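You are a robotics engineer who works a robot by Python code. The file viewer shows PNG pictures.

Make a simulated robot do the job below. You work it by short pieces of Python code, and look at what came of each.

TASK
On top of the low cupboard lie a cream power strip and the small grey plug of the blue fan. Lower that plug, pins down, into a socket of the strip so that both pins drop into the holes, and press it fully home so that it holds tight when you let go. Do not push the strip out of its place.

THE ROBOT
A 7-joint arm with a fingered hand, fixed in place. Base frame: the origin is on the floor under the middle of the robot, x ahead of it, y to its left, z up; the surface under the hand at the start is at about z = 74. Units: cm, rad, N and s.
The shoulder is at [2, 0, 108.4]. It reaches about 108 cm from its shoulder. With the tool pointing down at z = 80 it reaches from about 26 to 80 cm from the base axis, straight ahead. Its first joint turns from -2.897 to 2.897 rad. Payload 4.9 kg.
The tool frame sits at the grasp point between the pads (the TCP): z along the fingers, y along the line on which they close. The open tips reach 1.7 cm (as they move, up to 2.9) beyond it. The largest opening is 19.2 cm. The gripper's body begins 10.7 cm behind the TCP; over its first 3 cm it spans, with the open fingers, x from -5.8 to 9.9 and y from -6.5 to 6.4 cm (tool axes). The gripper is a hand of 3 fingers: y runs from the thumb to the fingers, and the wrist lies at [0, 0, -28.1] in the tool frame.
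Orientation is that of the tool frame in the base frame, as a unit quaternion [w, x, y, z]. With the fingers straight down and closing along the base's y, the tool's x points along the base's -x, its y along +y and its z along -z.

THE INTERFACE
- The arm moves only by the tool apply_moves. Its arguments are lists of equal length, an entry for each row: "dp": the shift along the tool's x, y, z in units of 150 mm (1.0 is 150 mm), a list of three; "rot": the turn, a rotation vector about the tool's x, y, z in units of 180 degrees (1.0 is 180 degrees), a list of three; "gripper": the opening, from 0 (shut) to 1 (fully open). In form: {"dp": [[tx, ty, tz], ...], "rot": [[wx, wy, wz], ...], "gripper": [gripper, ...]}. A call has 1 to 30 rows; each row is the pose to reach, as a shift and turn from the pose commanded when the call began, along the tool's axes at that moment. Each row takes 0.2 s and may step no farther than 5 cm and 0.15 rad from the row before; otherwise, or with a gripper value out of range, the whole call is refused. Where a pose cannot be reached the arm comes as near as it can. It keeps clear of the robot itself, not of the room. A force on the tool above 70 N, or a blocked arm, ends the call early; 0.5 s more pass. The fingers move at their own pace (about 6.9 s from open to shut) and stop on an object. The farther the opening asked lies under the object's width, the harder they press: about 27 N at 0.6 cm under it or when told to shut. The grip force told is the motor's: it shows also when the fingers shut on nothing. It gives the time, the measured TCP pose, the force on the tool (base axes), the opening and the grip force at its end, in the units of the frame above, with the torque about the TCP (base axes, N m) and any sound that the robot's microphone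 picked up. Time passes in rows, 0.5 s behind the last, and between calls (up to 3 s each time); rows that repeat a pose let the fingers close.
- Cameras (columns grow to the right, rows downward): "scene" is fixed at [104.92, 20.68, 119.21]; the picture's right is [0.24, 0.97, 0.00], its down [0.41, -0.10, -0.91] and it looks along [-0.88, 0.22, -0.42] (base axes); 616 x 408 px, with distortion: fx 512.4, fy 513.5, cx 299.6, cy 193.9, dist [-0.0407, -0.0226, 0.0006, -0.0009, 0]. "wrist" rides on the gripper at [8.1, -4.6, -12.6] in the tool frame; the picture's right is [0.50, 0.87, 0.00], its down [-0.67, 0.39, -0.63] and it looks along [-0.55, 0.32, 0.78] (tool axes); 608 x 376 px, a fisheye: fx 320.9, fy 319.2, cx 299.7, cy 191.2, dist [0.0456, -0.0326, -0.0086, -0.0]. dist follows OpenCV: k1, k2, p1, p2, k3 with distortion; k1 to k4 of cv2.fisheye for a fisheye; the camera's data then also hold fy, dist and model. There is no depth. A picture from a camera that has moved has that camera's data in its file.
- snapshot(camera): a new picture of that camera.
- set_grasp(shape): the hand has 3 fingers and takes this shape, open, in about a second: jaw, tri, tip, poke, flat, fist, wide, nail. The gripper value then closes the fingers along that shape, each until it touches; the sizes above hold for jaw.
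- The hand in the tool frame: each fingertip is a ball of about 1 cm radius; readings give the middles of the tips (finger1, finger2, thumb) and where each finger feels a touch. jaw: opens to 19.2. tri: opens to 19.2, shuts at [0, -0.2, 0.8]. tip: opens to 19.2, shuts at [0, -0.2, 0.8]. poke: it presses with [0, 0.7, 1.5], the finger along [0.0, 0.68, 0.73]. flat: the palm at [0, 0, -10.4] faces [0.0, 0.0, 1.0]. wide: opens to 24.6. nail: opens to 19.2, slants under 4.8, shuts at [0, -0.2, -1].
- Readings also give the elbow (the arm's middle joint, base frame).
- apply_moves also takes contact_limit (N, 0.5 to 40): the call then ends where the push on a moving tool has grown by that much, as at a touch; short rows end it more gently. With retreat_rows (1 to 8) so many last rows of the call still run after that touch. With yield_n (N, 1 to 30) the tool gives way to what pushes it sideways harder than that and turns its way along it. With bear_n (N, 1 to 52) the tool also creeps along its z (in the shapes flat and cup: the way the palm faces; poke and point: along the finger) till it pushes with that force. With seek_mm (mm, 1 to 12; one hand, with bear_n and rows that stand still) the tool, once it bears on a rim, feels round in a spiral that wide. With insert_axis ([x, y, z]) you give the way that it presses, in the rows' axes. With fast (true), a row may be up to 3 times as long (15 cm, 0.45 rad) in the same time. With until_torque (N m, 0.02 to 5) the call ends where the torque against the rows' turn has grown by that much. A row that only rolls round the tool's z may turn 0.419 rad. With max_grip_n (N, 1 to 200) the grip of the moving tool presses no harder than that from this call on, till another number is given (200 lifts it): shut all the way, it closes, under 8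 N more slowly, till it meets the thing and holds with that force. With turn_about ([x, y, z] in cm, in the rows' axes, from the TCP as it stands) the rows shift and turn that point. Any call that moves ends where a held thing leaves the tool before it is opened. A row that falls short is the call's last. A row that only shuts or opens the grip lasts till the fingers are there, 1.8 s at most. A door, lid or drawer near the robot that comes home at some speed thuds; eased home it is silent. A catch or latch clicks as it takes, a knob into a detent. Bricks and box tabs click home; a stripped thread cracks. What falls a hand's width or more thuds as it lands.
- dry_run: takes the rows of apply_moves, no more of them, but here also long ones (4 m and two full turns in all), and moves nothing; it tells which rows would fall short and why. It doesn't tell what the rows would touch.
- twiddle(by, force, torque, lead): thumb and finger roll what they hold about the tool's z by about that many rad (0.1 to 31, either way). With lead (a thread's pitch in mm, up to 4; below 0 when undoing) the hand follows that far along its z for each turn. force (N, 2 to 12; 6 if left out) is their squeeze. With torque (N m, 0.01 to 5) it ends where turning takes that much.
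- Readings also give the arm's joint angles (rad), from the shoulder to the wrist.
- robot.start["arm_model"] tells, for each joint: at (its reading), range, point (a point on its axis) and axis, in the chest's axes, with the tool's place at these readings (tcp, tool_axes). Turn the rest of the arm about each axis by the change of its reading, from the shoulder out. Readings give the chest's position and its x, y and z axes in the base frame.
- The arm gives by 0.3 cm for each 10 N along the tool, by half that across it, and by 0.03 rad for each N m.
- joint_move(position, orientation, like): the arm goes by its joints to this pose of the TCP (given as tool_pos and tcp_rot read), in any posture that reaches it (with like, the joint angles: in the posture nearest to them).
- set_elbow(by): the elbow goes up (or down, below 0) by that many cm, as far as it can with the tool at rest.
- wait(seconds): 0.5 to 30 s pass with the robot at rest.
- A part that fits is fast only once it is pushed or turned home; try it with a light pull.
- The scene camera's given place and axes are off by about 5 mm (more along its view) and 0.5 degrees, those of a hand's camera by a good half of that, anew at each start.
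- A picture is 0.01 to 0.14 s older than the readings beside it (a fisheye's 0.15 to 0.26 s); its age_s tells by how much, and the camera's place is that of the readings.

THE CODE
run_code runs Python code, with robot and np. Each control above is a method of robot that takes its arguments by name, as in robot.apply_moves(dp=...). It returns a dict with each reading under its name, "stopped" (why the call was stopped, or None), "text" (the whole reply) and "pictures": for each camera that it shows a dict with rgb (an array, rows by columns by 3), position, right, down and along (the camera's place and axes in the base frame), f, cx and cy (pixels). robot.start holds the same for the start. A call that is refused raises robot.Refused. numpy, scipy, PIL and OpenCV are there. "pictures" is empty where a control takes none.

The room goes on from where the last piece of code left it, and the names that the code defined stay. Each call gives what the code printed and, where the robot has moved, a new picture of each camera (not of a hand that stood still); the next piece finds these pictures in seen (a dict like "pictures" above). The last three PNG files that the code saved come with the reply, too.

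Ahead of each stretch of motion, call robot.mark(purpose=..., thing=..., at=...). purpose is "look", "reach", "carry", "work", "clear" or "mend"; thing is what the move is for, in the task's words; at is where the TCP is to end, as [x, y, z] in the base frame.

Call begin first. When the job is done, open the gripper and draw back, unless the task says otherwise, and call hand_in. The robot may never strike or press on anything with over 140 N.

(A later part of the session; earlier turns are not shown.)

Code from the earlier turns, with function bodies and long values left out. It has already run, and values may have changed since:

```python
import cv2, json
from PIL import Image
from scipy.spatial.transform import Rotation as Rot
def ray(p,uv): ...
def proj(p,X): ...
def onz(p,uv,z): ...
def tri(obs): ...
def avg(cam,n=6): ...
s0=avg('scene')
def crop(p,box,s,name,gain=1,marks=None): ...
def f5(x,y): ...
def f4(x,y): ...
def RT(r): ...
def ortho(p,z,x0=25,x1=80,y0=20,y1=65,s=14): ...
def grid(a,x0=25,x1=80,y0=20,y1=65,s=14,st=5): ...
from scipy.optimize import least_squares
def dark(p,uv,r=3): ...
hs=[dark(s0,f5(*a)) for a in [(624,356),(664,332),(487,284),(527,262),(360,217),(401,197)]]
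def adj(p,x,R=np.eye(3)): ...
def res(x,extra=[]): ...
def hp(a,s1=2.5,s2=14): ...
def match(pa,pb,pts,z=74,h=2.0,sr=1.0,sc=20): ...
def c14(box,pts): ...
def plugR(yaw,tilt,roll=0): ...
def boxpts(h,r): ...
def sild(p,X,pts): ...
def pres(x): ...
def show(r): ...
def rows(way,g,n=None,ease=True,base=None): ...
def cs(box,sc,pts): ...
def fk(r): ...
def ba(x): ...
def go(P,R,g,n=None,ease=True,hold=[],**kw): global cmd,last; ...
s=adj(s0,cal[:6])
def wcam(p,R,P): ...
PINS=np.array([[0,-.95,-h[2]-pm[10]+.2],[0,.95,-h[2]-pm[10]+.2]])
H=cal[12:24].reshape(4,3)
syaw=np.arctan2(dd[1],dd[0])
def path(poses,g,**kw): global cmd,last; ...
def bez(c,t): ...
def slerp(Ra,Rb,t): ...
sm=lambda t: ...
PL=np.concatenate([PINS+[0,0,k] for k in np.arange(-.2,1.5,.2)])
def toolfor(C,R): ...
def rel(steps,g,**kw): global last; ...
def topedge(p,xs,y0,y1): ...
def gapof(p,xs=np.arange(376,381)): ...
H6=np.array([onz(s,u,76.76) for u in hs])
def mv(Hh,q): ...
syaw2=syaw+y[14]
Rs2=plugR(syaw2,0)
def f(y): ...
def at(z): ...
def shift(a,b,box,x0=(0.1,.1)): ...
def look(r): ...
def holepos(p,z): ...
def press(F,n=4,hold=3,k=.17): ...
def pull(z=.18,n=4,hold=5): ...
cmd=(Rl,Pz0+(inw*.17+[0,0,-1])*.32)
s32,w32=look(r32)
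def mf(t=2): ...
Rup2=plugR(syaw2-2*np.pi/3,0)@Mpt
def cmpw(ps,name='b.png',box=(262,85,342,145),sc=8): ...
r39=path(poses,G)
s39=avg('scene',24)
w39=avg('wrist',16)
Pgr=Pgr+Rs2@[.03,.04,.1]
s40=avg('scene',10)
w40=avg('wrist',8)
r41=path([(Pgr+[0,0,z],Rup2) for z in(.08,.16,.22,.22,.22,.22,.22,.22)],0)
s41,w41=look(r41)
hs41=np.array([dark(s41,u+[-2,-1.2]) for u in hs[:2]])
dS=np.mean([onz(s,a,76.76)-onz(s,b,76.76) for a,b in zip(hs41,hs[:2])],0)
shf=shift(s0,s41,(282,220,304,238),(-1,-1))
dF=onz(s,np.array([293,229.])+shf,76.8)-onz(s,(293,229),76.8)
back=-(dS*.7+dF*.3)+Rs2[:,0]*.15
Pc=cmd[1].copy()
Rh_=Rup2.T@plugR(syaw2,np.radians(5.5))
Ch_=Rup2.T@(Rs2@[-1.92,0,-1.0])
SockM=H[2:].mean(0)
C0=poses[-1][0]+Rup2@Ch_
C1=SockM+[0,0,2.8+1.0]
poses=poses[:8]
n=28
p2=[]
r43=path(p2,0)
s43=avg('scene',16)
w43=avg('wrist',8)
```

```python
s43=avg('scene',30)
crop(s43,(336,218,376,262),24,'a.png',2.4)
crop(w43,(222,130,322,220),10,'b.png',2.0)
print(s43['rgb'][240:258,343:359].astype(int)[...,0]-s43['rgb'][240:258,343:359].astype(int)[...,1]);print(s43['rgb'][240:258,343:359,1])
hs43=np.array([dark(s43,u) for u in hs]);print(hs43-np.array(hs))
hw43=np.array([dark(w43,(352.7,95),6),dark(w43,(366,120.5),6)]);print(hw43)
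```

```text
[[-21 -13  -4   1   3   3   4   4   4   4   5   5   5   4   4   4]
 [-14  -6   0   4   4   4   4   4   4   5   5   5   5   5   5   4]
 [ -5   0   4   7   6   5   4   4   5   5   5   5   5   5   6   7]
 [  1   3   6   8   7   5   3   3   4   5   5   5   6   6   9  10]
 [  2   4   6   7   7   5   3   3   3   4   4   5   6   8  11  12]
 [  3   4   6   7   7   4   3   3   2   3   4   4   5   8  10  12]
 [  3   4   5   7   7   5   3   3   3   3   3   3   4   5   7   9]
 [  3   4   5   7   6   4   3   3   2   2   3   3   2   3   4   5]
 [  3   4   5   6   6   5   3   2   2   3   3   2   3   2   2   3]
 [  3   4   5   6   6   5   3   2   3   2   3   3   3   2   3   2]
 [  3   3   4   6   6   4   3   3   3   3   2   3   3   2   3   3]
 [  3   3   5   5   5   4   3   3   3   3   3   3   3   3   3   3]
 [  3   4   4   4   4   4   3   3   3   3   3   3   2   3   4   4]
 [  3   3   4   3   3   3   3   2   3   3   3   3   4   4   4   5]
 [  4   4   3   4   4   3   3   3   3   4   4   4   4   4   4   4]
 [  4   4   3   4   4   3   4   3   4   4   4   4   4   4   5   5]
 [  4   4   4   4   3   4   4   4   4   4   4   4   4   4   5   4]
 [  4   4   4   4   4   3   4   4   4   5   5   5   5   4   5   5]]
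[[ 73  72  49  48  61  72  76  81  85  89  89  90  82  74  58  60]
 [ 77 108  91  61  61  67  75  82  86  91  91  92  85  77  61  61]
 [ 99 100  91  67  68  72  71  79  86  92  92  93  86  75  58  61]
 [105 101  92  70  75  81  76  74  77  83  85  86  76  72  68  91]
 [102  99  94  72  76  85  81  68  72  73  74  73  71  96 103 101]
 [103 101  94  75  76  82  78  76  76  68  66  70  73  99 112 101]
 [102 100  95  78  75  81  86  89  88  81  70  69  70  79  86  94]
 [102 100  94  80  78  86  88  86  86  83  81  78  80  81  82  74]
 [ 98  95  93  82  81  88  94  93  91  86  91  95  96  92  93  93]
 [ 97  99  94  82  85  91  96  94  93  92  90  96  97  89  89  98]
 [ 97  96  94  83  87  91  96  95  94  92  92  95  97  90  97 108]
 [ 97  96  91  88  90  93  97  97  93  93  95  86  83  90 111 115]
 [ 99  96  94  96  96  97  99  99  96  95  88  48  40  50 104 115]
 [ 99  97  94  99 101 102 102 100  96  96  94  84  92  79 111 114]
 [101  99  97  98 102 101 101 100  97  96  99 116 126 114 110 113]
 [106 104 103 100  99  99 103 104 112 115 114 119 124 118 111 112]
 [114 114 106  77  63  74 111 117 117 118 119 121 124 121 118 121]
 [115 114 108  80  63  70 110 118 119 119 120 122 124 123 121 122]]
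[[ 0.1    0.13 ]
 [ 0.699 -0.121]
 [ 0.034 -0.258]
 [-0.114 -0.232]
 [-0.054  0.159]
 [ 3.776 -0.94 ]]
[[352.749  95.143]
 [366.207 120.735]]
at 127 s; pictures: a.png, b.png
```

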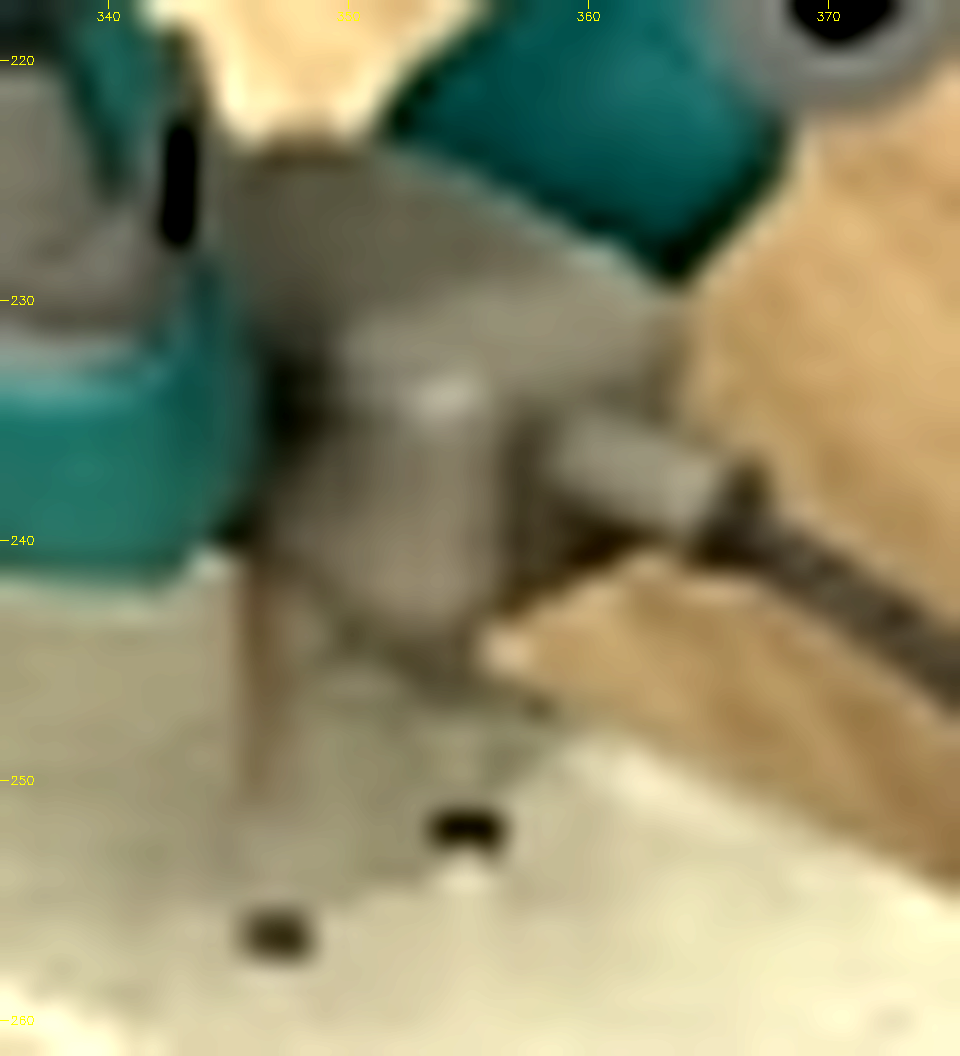

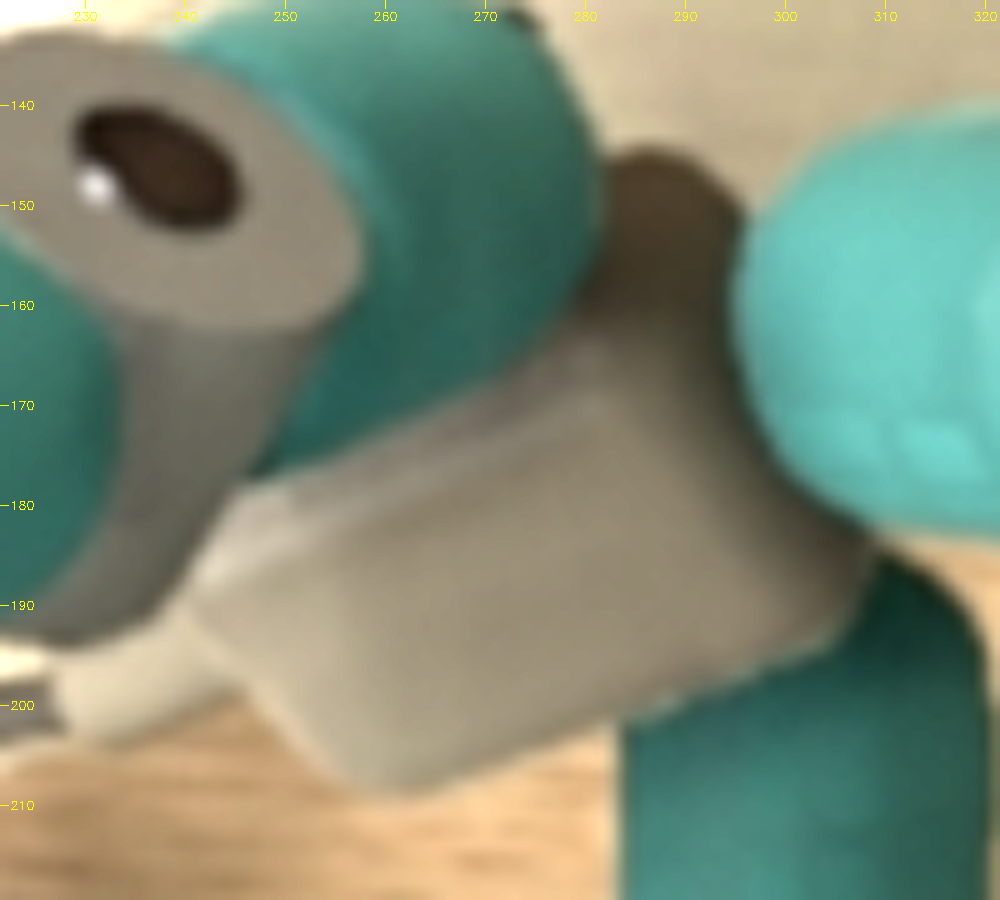

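```python
sil_w39=cs((222,125),10,[(480,222),(560,178),(620,146),(665,142),(710,163),(755,210),(820,295),(880,370),(898,440),(903,520),(895,590),(862,635),(750,688),(650,735),(540,786),(440,825),(395,818),(340,775),(285,724),(215,660),(178,590),(185,510),(197,450)])
sil_w43=cs((222,130),10,[(615,156),(650,146),(695,160),(740,205),(875,550),(860,605),(825,648),(730,682),(620,722),(520,757),(430,792),(385,798),(340,782),(290,735),(245,685),(195,622)])
boot_w43=cs((222,130),10,[(75,692)]);boot_w39=cs((222,125),10,[(117,748)])
sil_s43=cs((336,218),24,[(250,146),(310,137),(380,143),(480,187),(580,240),(660,290),(690,340),(688,400),(640,553),(560,592),(500,620),(440,650),(380,635),(310,592),(225,545)])
Hall=np.r_[H,2*H[2:]-H[:2]]
R43,P43=RT(r43);R39,P39=RT(r39)
va=wcam(w43,R43,(P43+cmd[1]-[.06,.12,.12])/2);vb=wcam(w39,R39,P39+[.02,.04,.04])
hw39=dark(w39,(358,105),8);print(hw39,dark(w39,(358,105),6))
hw39=cs((220,60),5,[(693,229)])[0];print(hw39)
q39=np.array([-.39,-.17,.0])
def f(y):
    hh=y[21:24];BX_=boxpts(hh,y[24]);R=plugR(*y[3:6]);C=y[:3];X=BX_@R.T+C;q=y[12:15];cb=y[29:35];Bt=np.array([y[35],0,y[36]])
    v=adj(adj(va,cb,R43),y[6:12]);u=adj(adj(vb,cb,R39),y[15:21])
    Rb=plugR(syaw+y[27],0);Cb=mv(SockM,q39)+[y[25],y[26],hh[2]+y[28]]
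    pin=np.array([[0,.95,-1.5],[0,.95,-2.45]])@R.T+C;up=proj(s,pin)
    return np.r_[(sild(s,X,sil_s43)+.2)/.45,sild(v,X,sil_w43)/.5,sild(u,BX_@Rb.T+Cb,sil_w39)/.5,(up[:,0]-[346.8,346.5])/.3,(proj(s,R@[0,.95,-2.6]+C)[0,1]-250.1)/.6,
      (proj(v,R@Bt+C)-boot_w43).ravel()/1,(proj(u,Rb@Bt+Cb)-boot_w39).ravel()/1,(proj(v,mv(Hall,q)[4:])-hw43).ravel()/.25,(proj(u,mv(Hall,q39)[1])-hw39).ravel()/.4,(proj(s,mv(H6,q))-hs43)[:5].ravel()/.25,
      y[6:9]/.08,y[9:12]/.0025,y[15:18]/.08,y[18:21]/.0025,(hh-[1.75,1.26,1.06])/[.02,.015,.06],(y[24]-.53)/.04,y[25:27]/.03,y[27]/.015,y[28]/.06,cb[:3]/.1,cb[3:]/.004,(y[35]+3.05)/.15,(y[36]-.2)/.1]
o=least_squares(f,np.r_[SockM+[0,0,3.7],syaw+np.pi,0,0,np.zeros(15),1.75,1.26,1.06,.53,np.zeros(10),-3.05,.2],x_scale='jac');y=o.x
print(o.cost,y[:3],np.degrees(y[3:6]),y[6:21],y[21:],np.sqrt(np.diag(np.linalg.inv(o.jac.T@o.jac)))[:6],o.fun[:64],sep='\n')
Rq=plugR(*y[3:6]);Cq=y[:3];Sock4=mv(SockM,y[12:15]);syaw4=syaw+y[14];Rs4=plugR(syaw4,0)
print(Sock4,np.degrees(syaw4),'pins in socket frame',(PINS@Rq.T+Cq-Sock4)@Rs4,(Cq-Sock4)@Rs4)
BX2=boxpts(y[21:24],y[24]);X=np.r_[BX2,PL]@Rq.T+Cq;v=adj(adj(va,y[29:35],R43),y[6:12]);Y43=y.copy()
crop(s43,(336,218,376,262),24,'a.png',2.4,proj(s,X))
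crop(w43,(222,120,322,220),10,'b.png',2.0,proj(v,np.r_[X,mv(Hall,y[12:15])]))
```

```text
[356.905 108.084] [357.626 106.243]
[358.1 105.3]
23.248473590568093
[40.331 47.055 80.38 ]
[205.757  -1.865   0.752]
[ 0.082  0.007  0.063  0.    -0.002  0.001 -0.03   0.033 -0.002  0.119  0.041 -0.002  0.    -0.002 -0.   ]
[ 1.749  1.264  1.096  0.551 -0.001 -0.009  0.034  0.02   0.067  0.018 -0.084 -0.001 -0.    -0.001 -2.99   0.274]
[0.04  0.031 0.033 0.019 0.023 0.027]
[ 0.766 -0.509  0.367  0.543 -0.038 -0.276  0.859  0.935 -0.357 -0.4   -0.384  0.374  0.63  -0.039 -0.419 -0.25   0.532 -0.195 -0.363  0.966  0.01
  0.308 -0.324 -0.318 -0.57  -0.138 -0.454 -0.53   0.225  0.57  -0.015  0.715  0.615  0.687  0.177 -0.951 -0.738 -0.275  0.562  0.03   0.169  0.179
  0.684  0.211  0.067 -0.219 -0.634 -0.851 -0.604  0.487  2.001 -0.166 -1.093 -0.543 -0.475 -0.106  0.655  0.238 -0.386 -0.797 -0.375 -0.845 -0.132
  0.676]
[40.403 47.188 76.753] 27.744336118234703 pins in socket frame [[-0.01   0.828  1.012]
 [-0.076 -1.07   1.037]] [-0.126 -0.084  3.627]
at 127 s; pictures: a.png, b.png
```

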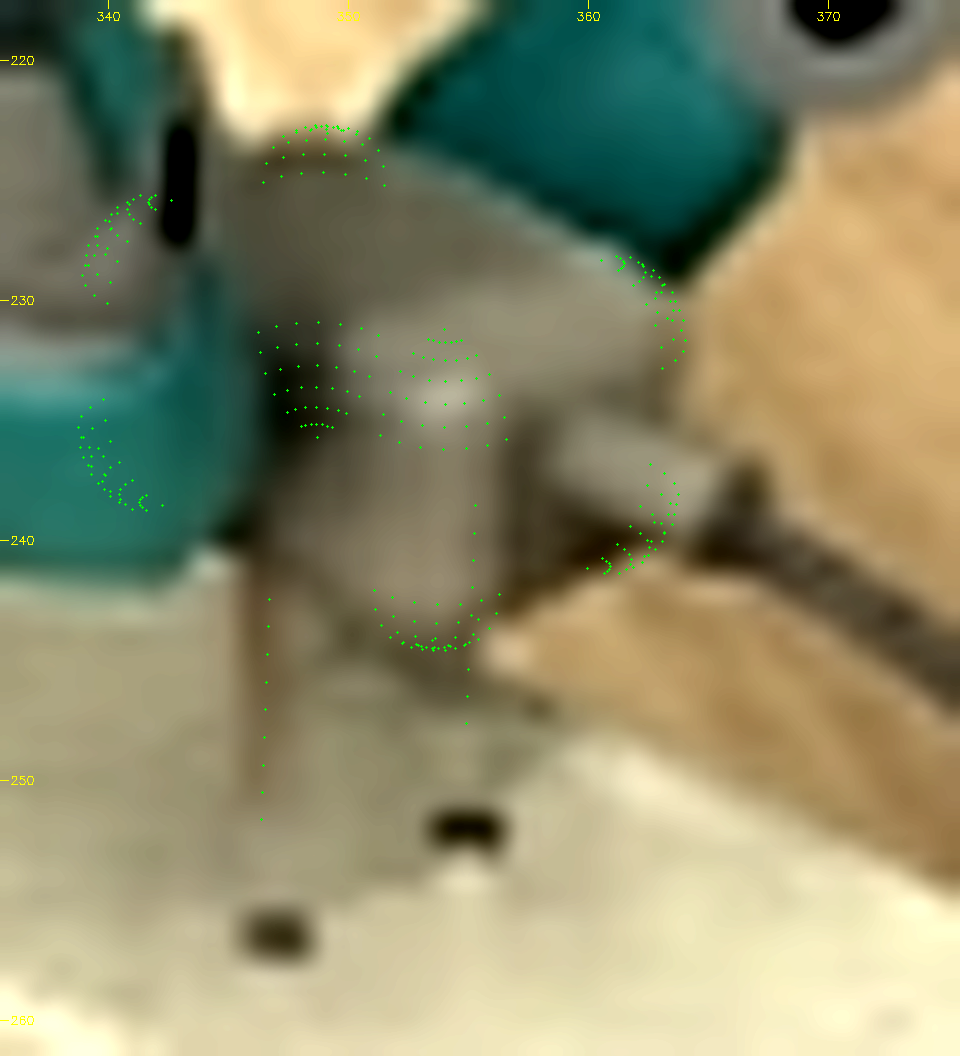

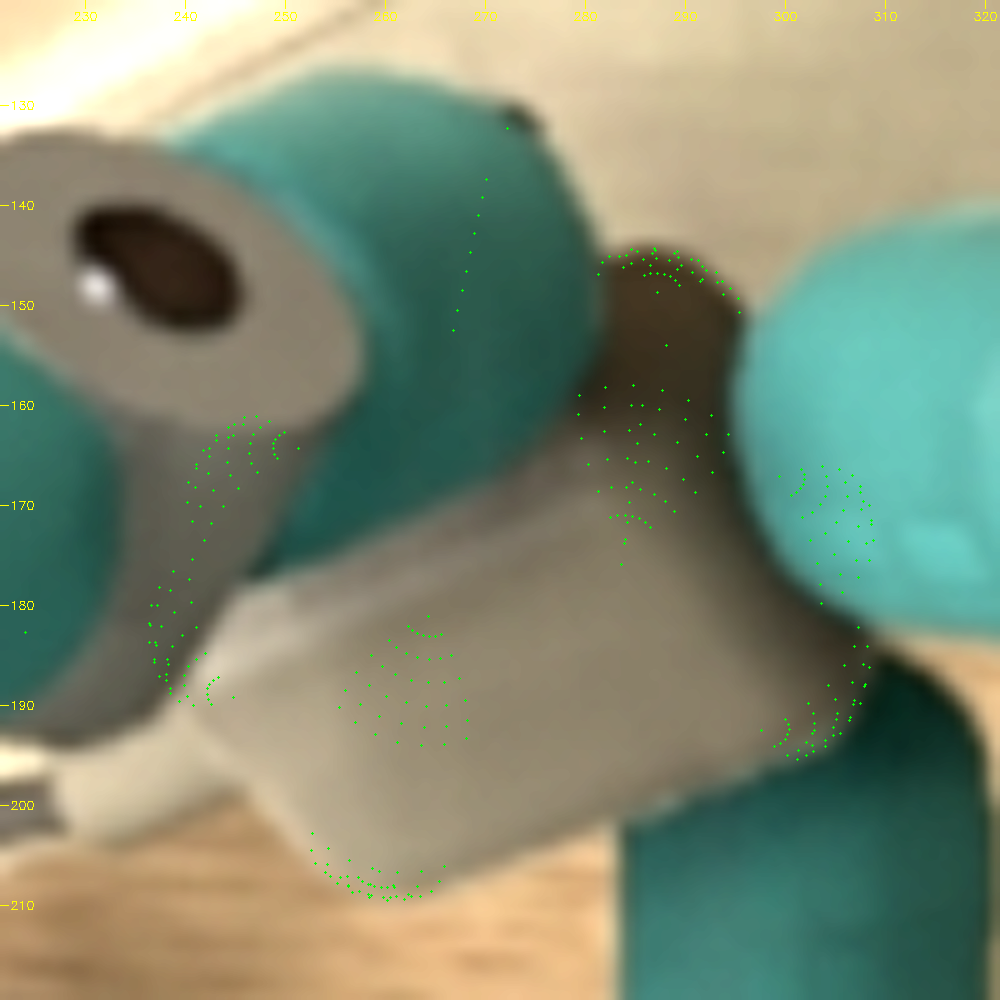

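```python
Rh=cmd[0].T@Rq;Ch=cmd[0].T@(Cq-cmd[1])
Rdes=plugR(syaw4+np.pi+.012,np.radians(-.4),np.radians(.2));Tq=Cq+Rq@[0,0,-2.8]
poses=[]
for t in(.2,.55,.85,1):
    R_=slerp(Rq,Rdes,t);Tp=Tq+(Sock4+[0,0,.42]-Tq)*t;poses.append(toolfor(Tp+R_@[0,0,2.8],R_))
def at(z): return toolfor(Sock4+[0,0,z]+Rdes@[0,0,2.8],Rdes)
for z in [.3,.17,.04,-.1,-.25,-.42,-.58,-.7,-.7,-.7]: poses.append(at(z))
robot.mark(purpose='work',thing='grey plug into the middle socket, pressed home',at=at(-1.6)[0].round(1).tolist())
r44=path(poses,0,contact_limit=4)
def look2(r):
    a=avg('scene',16);b=avg('wrist');R_,P_=RT(r)
    print('cmd',cmd[1],'tips z',(np.array(r['fingertips'])@R_.T+P_)[:,2],'strip',shift(s43,a,(282,220,304,238)),shift(s43,a,(396,268,418,300)))
    crop(a,(325,218,385,274),15,'a.png',1.8,proj(s,BX2@Rs4.T+Sock4+[0,0,1.11]));crop(b,(200,70,400,240),4,'b.png',1.4)
    return a,b
s44,w44=look2(r44)
```

```text
every row is in reach
fingertips at the last pose, as now bent (base frame): [[38.2, 45.8, 79.1], [38.7, 48.4, 79.2], [40.8, 45.0, 79.2]]
t: 129.8
tool_pos: [38.84, 46.15, 79.58]
tcp_rot: [0.033, -0.503, 0.863, 0.006]
ft_force: [-0.5, -0.4, -0.2]
mean force: [0.25, -0.16, -0.3]
moment: [-0.02, -0.01, -0.04]
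opening: 2.35
grip_force: 20.1
shape: jaw
fingertips: [[0.58, 0.35, 0.62], [-1.93, 1.17, 0.7], [0.0, -2.28, 0.6]]
touch: [[0.04, 0.03, 0.7], [-1.72, 0.58, 0.69], [-0.29, -1.66, 0.58]]
joint angles: [-1.026, 0.431, 0.4, 1.511, -0.033, 0.737, -1.576]
elbow: [14.12, 20.16, 134.08]
joints allow a turn about the tool's z of: [4.538, -1.396]
chest position: [0.02, -0.02, 108.42]
chest axes: [[1.0, 0.0, 0.0], [0.0, 1.0, -0.0001], [0.0, 0.0001, 1.0]]
cmd [38.785 46.264 79.885] tips z [78.917 78.977 79.033] strip [-0.017 -0.005] [-0.016  0.033]
at 130 s; pictures: scene, wrist, a.png, b.png
```

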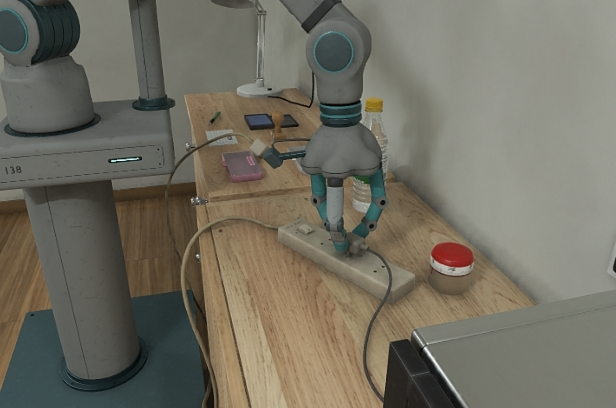

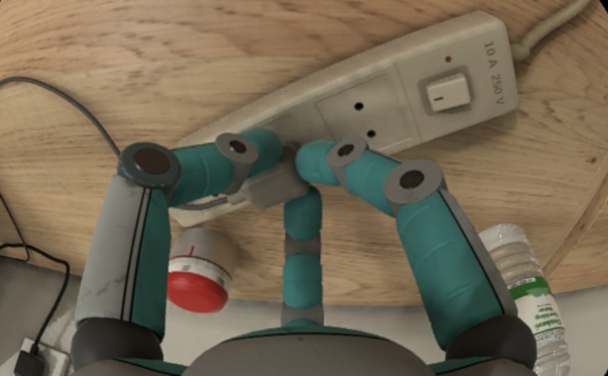

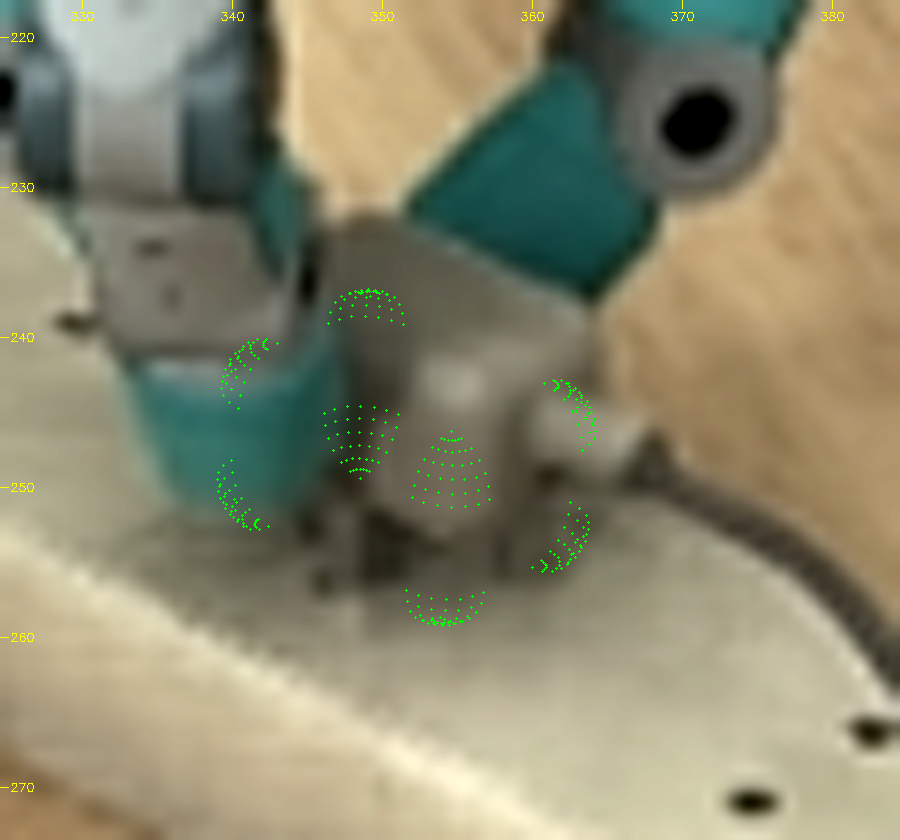

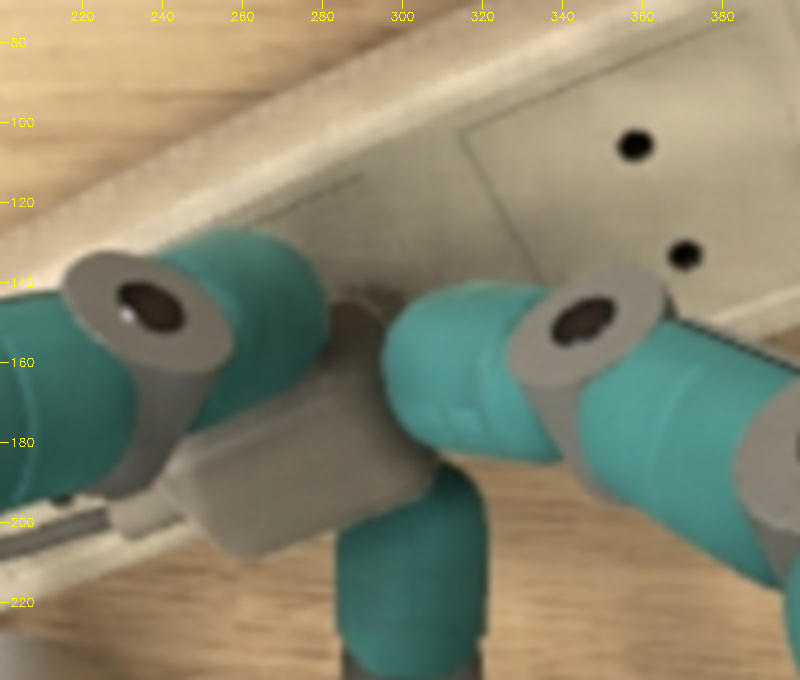

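```python
Pz0,Rl=at(-1.68);inw=np.array([-.6,-.8,0])
poses=[at(z) for z in(-.85,-1.1,-1.35,-1.55,-1.68)]+[(Pz0+(inw*.33+[0,0,-1])*d,Rl) for d in(.15,.4,.7,1.0,1.2,1.3,1.3,1.3,1.3)]
r45=path(poses,0)
s45,w45=look2(r45)
```

```text
every row is in reach
fingertips at the last pose, as now bent (base frame): [[37.9, 45.4, 76.9], [38.5, 48.0, 76.9], [40.5, 44.7, 77.0]]
t: 132.9
tool_pos: [38.71, 46.24, 78.53]
tcp_rot: [0.041, -0.503, 0.864, 0.006]
ft_force: [-1.9, -2.1, 19.5]
mean force: [-1.42, -0.81, 17.85]
moment: [-0.01, -0.18, -0.05]
opening: 2.45
grip_force: 20.0
shape: jaw
fingertips: [[0.48, 0.26, 0.45], [-1.92, 1.1, 0.57], [0.0, -2.28, 0.6]]
touch: [[-0.11, -0.03, 0.55], [-1.64, 0.54, 0.62], [-0.29, -1.73, 0.66]]
joint angles: [-1.028, 0.435, 0.414, 1.52, -0.042, 0.696, -1.567]
elbow: [14.89, 20.26, 133.82]
joints allow a turn about the tool's z of: [4.538, -1.396]
chest position: [0.01, -0.04, 108.42]
chest axes: [[1.0, 0.0, 0.0002], [0.0, 1.0, 0.0001], [-0.0002, -0.0001, 1.0]]
cmd [38.528 45.921 77.605] tips z [78.037 78.075 78.002] strip [0.016 0.032] [0.062 0.093]
at 133 s; pictures: scene, wrist, a.png, b.png
```

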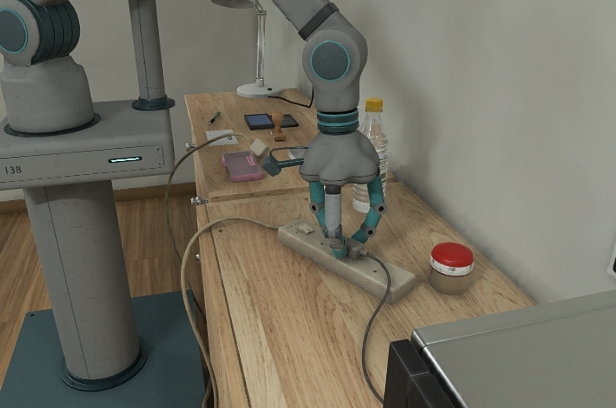

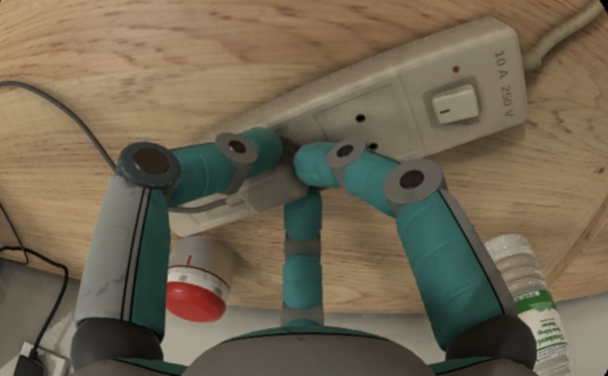

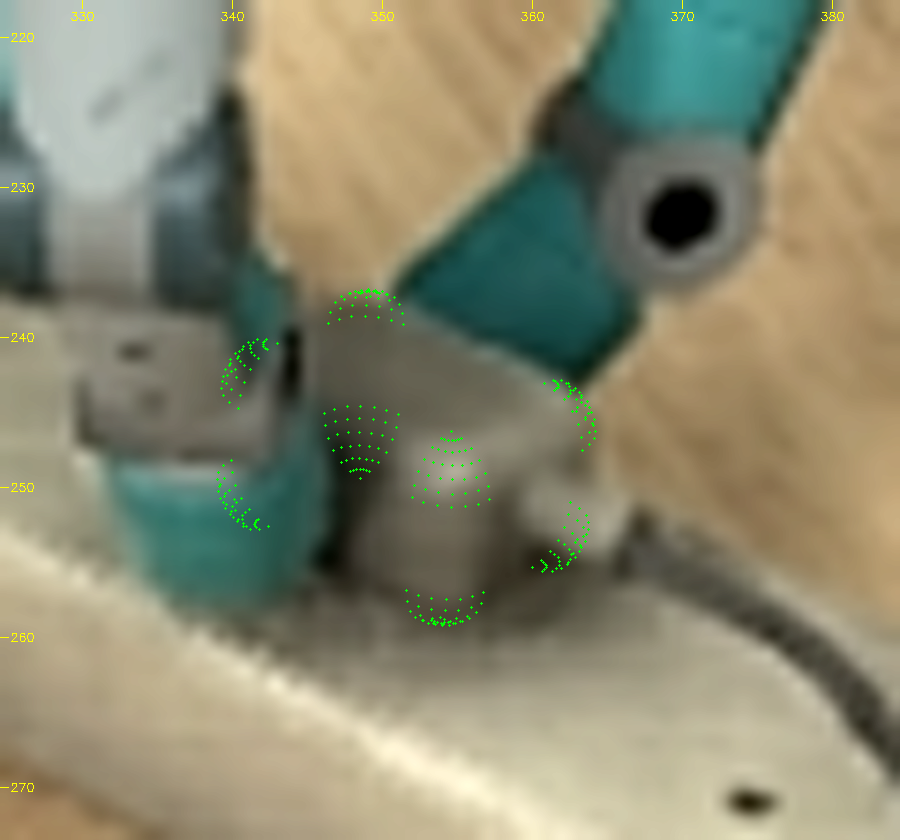

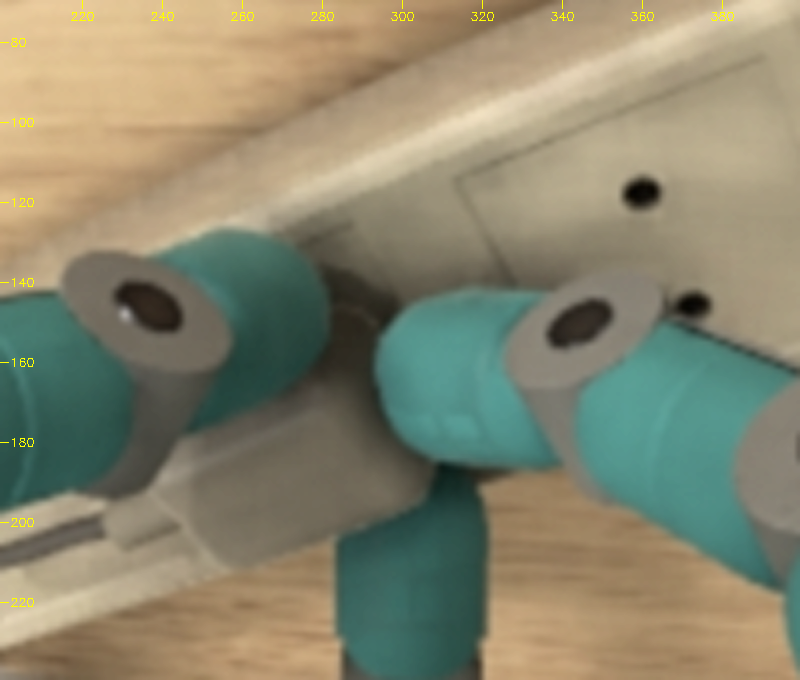

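```python
robot.mark(purpose='work',thing='light test pull on the grey plug',at=(Pz0+[0,0,.2]).round(1).tolist())
r46=pull(.2,5,6);s46,w46=look2(r46)
print(shift(s45,s46,(350,240,372,258)),shift(s45,s46,(365,226,376,238)))
```

```text
every row is in reach
fingertips at the last pose, as now bent (base frame): [[38.2, 45.9, 78.5], [38.7, 48.3, 78.5], [40.8, 45.0, 78.5]]
t: 135.2
tool_pos: [38.69, 46.16, 78.92]
tcp_rot: [0.033, -0.502, 0.864, 0.005]
ft_force: [0.4, -0.3, -0.4]
mean force: [-0.27, -0.38, -1.38]
moment: [-0.04, 0.0, -0.02]
opening: 2.35
grip_force: 19.5
shape: jaw
fingertips: [[0.48, 0.26, 0.45], [-1.92, 1.1, 0.57], [-0.01, -2.27, 0.67]]
touch: [[-0.16, 0.01, 0.53], [-1.51, 0.45, 0.62], [-0.35, -1.7, 0.65]]
joint angles: [-1.026, 0.44, 0.405, 1.508, -0.033, 0.724, -1.574]
elbow: [14.38, 20.28, 133.73]
joints allow a turn about the tool's z of: [4.538, -1.396]
chest position: [0.03, -0.02, 108.42]
chest axes: [[1.0, 0.0, -0.0001], [0.0, 1.0, -0.0001], [0.0001, 0.0001, 1.0]]
cmd [38.785 46.264 79.105] tips z [78.435 78.443 78.308] strip [-0.12  -0.051] [ 0.109 -0.217]
[ 0.412 -1.296] [ 0.619 -2.125]
at 135 s; pictures: scene, wrist, a.png, b.png
```

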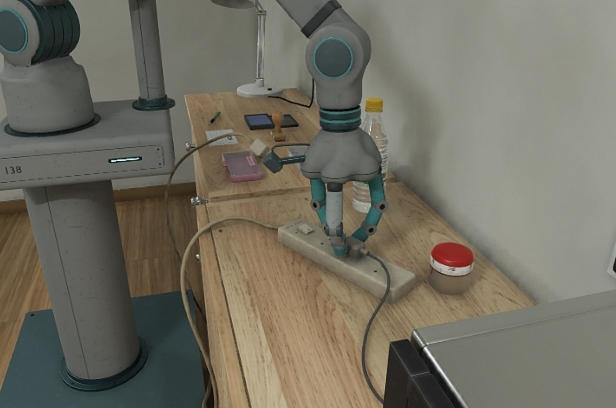

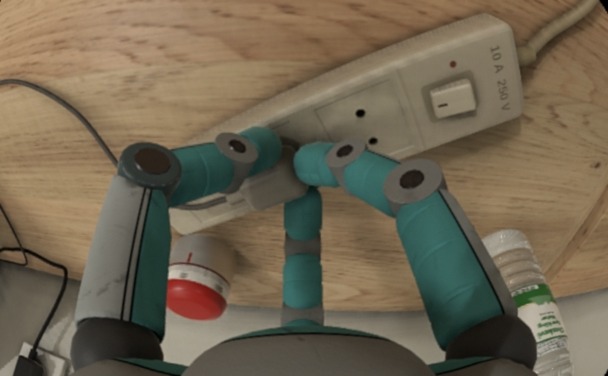

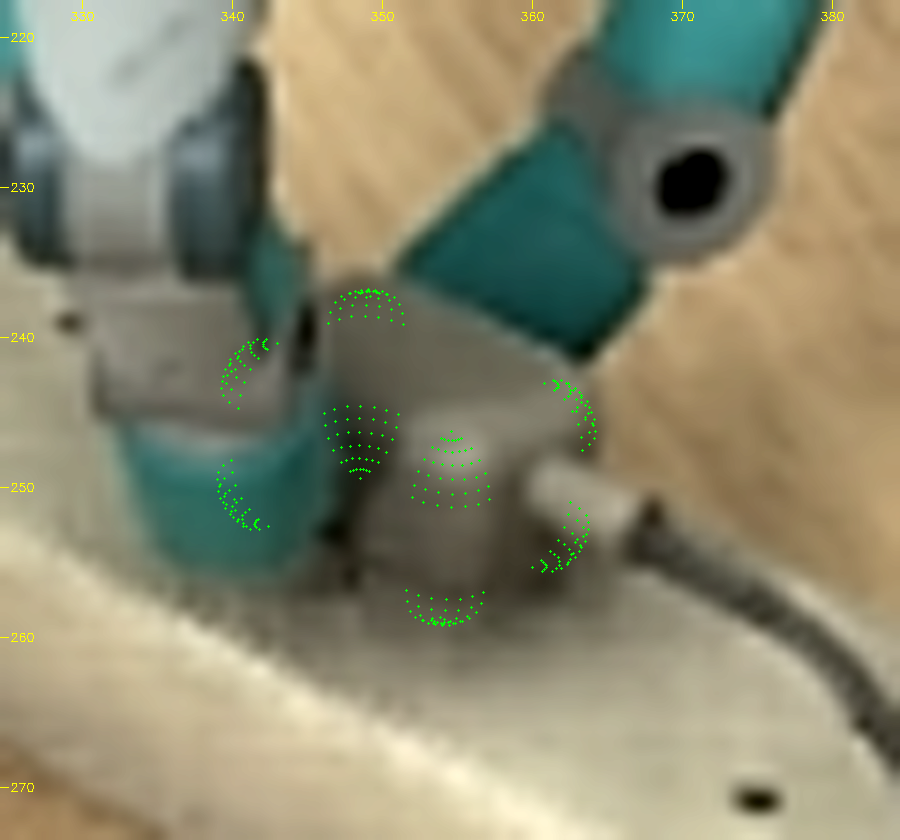

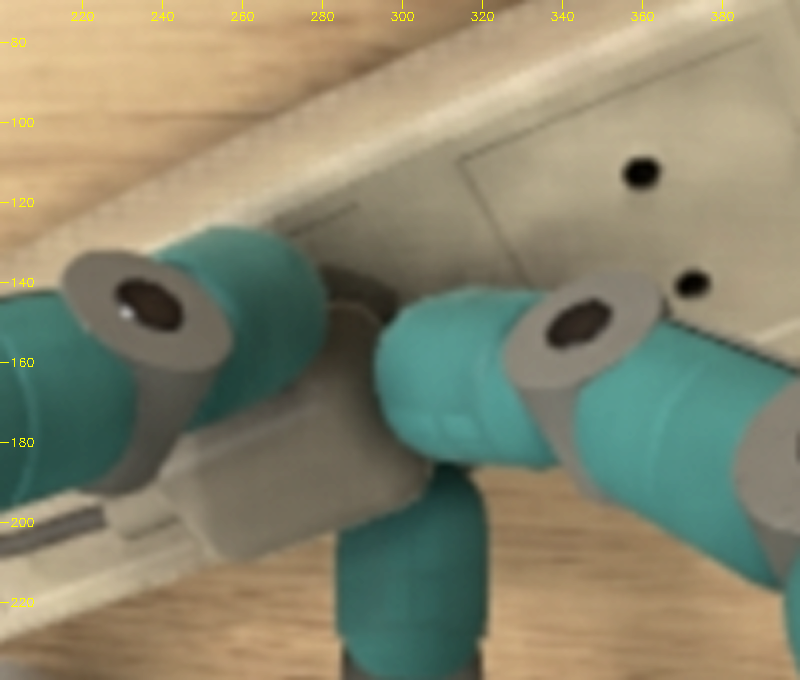

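```python
print(mf(2))
s46b=avg('scene',16)
for nm,box in(('far',(282,220,304,238)),('holes',(370,262,388,275)),('end',(396,268,418,300)),('edge',(335,268,375,295)),('plug',(350,240,372,258))):
    print(nm,shift(s45,s46,box),shift(s45,s46b,box))
ims=[cv2.resize(p['rgb'][212:310,272:425],None,fx=6,fy=6,interpolation=cv2.INTER_CUBIC) for p in(s45,s46b)]
Image.fromarray(np.vstack(ims)).save('a.png')
```

```text
(137.2, [38.69, 46.16, 78.92], [-0.1, -0.7, -2.4], [-0.26, -0.29, -1.14], [-0.05, 0.03, -0.03])
far [-0.141 -0.096] [-0.126 -0.099]
holes [ 0.291 -0.154] [ 0.293 -0.14 ]
end [ 0.04  -0.297] [ 0.053 -0.299]
edge [ 0.006 -0.12 ] [ 0.013 -0.118]
plug [ 0.412 -1.296] [ 0.434 -1.337]
at 137 s; pictures: scene, wrist, a.png
```

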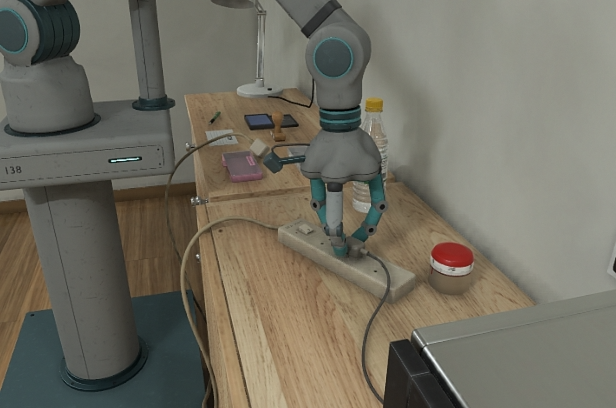

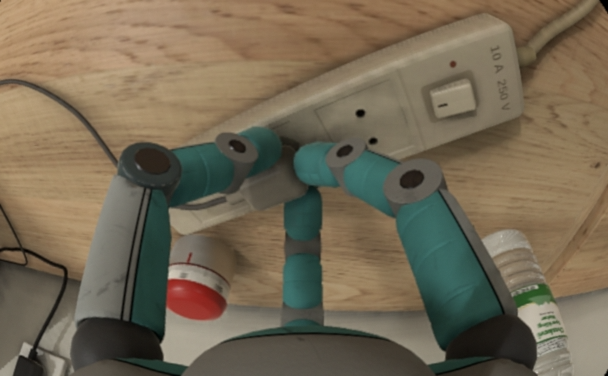

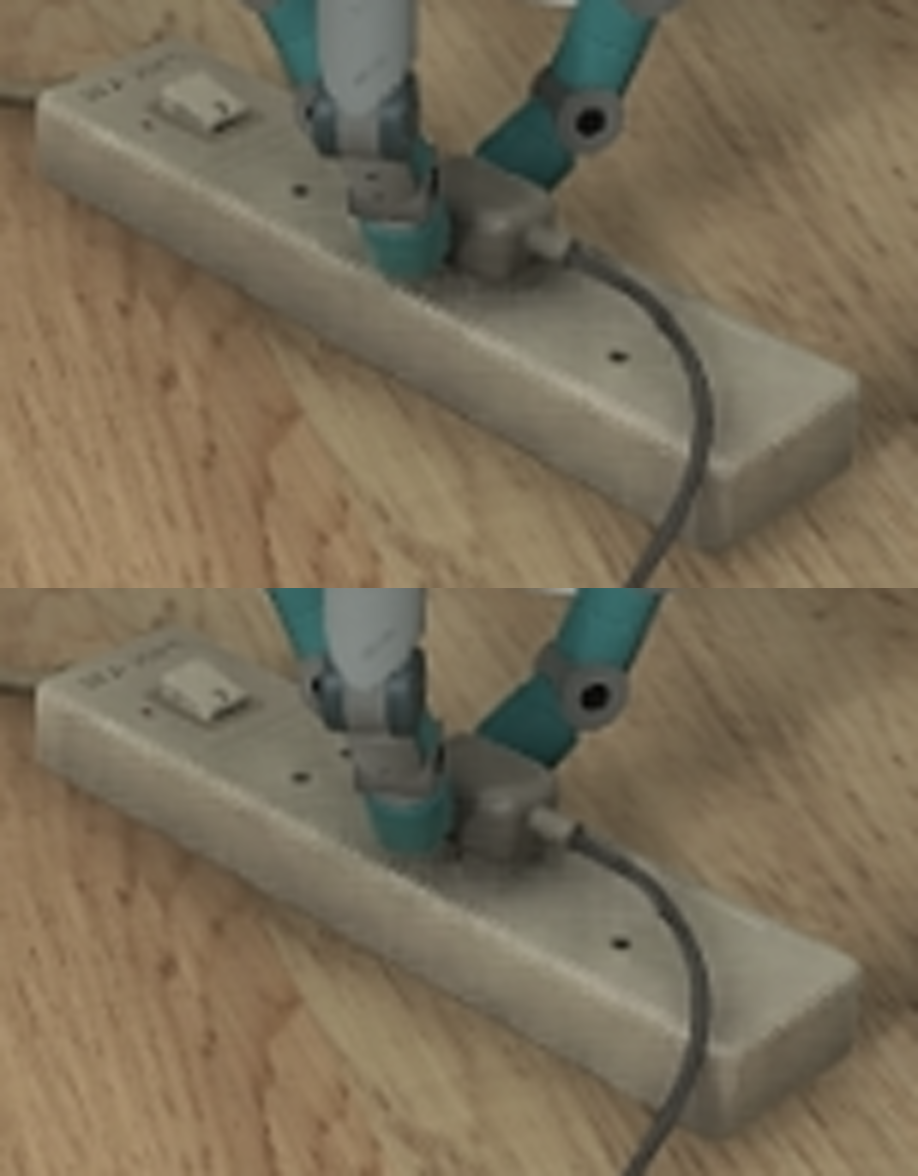

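```python
r47=pull(.5,2,6);s47,w47=look2(r47)
for nm,box in(('far',(282,220,304,238)),('holes',(370,262,388,275)),('end',(396,268,418,300)),('edge',(335,268,375,295)),('plug',(350,240,372,258))):
    print(nm,shift(s46,s47,box,(.1,-.8)))
```

```text
every row is in reach
fingertips at the last pose, as now bent (base frame): [[38.2, 45.9, 78.8], [38.7, 48.3, 78.8], [40.8, 45.0, 78.7]]
t: 138.9
tool_pos: [38.85, 46.03, 79.29]
tcp_rot: [0.034, -0.504, 0.863, 0.006]
ft_force: [-0.2, -0.3, -0.2]
mean force: [0.36, 0.37, -0.46]
moment: [-0.03, -0.03, 0.01]
opening: 2.32
grip_force: 20.4
shape: jaw
fingertips: [[0.55, 0.34, 0.51], [-1.85, 1.24, 0.6], [-0.01, -2.27, 0.67]]
touch: [[-0.09, 0.01, 0.58], [-1.55, 0.61, 0.62], [-0.31, -1.73, 0.75]]
joint angles: [-1.025, 0.433, 0.405, 1.511, -0.033, 0.728, -1.576]
elbow: [14.19, 19.88, 134.19]
joints allow a turn about the tool's z of: [4.538, -1.396]
chest position: [0.02, -0.02, 108.42]
chest axes: [[1.0, 0.0, 0.0], [0.0, 1.0, -0.0001], [0.0, 0.0001, 1.0]]
cmd [38.785 46.264 79.405] tips z [78.737 78.782 78.677] strip [-0.112 -0.052] [ 0.072 -0.251]
far [-0.002  0.004]
holes [-0.069 -0.014]
end [-0.04  -0.035]
edge [-0.018 -0.031]
plug [-0.071 -2.267]
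at 139 s; pictures: scene, wrist, a.png, b.png
```

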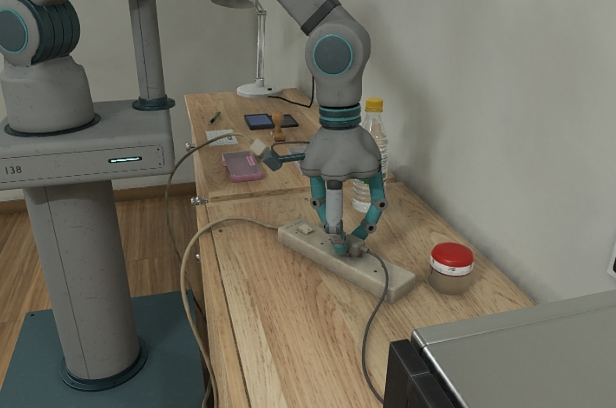

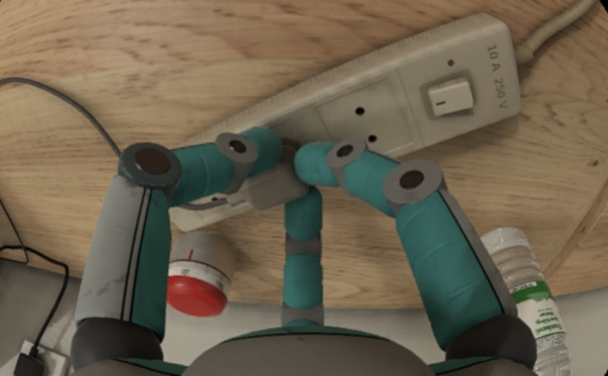

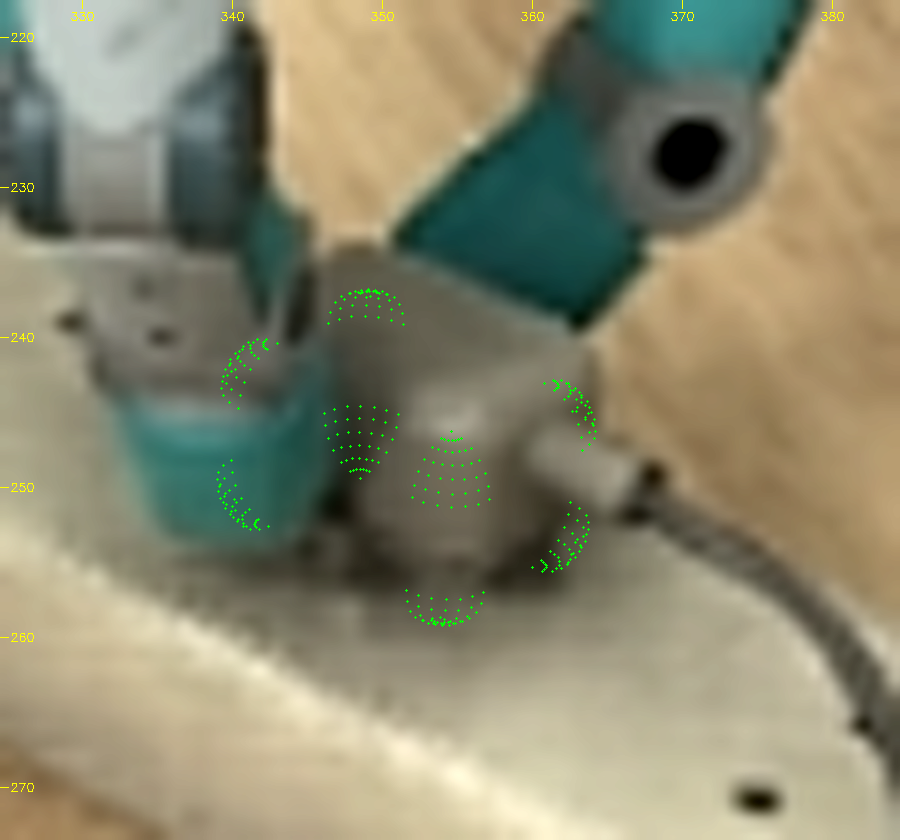

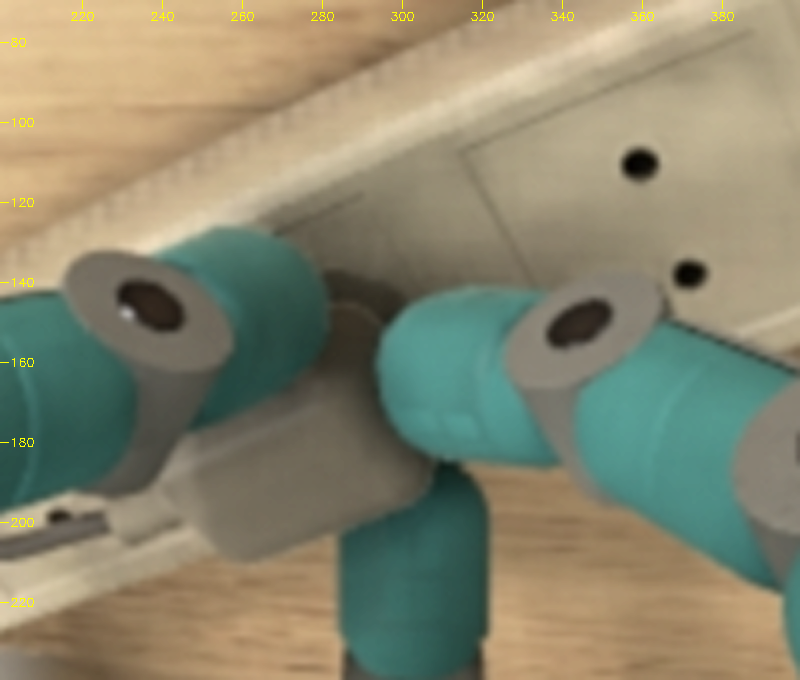

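```python
Pz0[2]=78.8
robot.mark(purpose='mend',thing='lift the grey plug clear to press it home again',at=(Pz0+[0,0,2.25]).round(1).tolist())
r48=path([(Pz0+[0,0,z],Rl) for z in(.9,1.6,2.7,4.0,5.2,5.9,6.0,5.5,4.6,3.6,2.8,2.4,2.25)],0)
s48,w48=look2(r48)
def holes3(p,z,R_=None):
    v=wcam(p,Rl if R_ is None else R_,np.array([Pz0[0],Pz0[1],z-.15]));us=proj(v,mv(Hall,Y43[12:15])[4:])
    return np.array([(onz(v,dark(p,dark(p,u,9),6),76.75)-Sock4)@Rs4 for u in us])[:,:2].ravel()
for p,z in((w44,79.885),(w46,79.06),(w47,79.405),(w48,81.05)): print(holes3(p,z))
cmpw([w44,w47,w48],box=(222,135,318,218),sc=5)
crop(s48,(336,218,376,262),22,'a.png',2.4,np.concatenate([proj(s,mv(Hall,Y43[12:15])[2:4]+[0,0,z]) for z in(0,.5,1,1.5,2)]))
```

```text
every row is in reach
fingertips at the last pose, as now bent (base frame): [[38.2, 45.9, 80.3], [38.6, 48.4, 80.5], [40.8, 45.0, 80.3]]
t: 141.8
tool_pos: [38.7, 46.01, 80.93]
tcp_rot: [0.033, -0.503, 0.864, 0.005]
ft_force: [-0.1, 0.4, -0.3]
moment: [0.01, 0.0, 0.0]
opening: 2.32
grip_force: 20.1
shape: jaw
fingertips: [[0.55, 0.34, 0.51], [-1.85, 1.24, 0.6], [-0.01, -2.27, 0.67]]
touch: [[-0.14, -0.02, 0.63], [-1.5, 0.57, 0.65], [-0.34, -1.64, 0.73]]
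joint angles: [-1.025, 0.408, 0.396, 1.517, -0.031, 0.757, -1.58]
elbow: [13.84, 19.86, 134.84]
joints allow a turn about the tool's z of: [4.538, -1.396]
chest position: [0.02, -0.02, 108.42]
chest axes: [[1.0, 0.0, 0.0], [0.0, 1.0, -0.0001], [0.0, 0.0001, 1.0]]
cmd [38.785 46.264 81.05 ] tips z [80.379 80.416 80.318] strip [-0.081 -0.056] [ 0.122 -0.285]
[-5.534 -0.995 -5.542  0.892]
[-5.537 -1.002 -5.534  0.861]
[-5.526 -0.955 -5.53   0.913]
[-5.545 -0.907 -5.565  0.951]
at 142 s; pictures: scene, wrist, b.png, a.png
```

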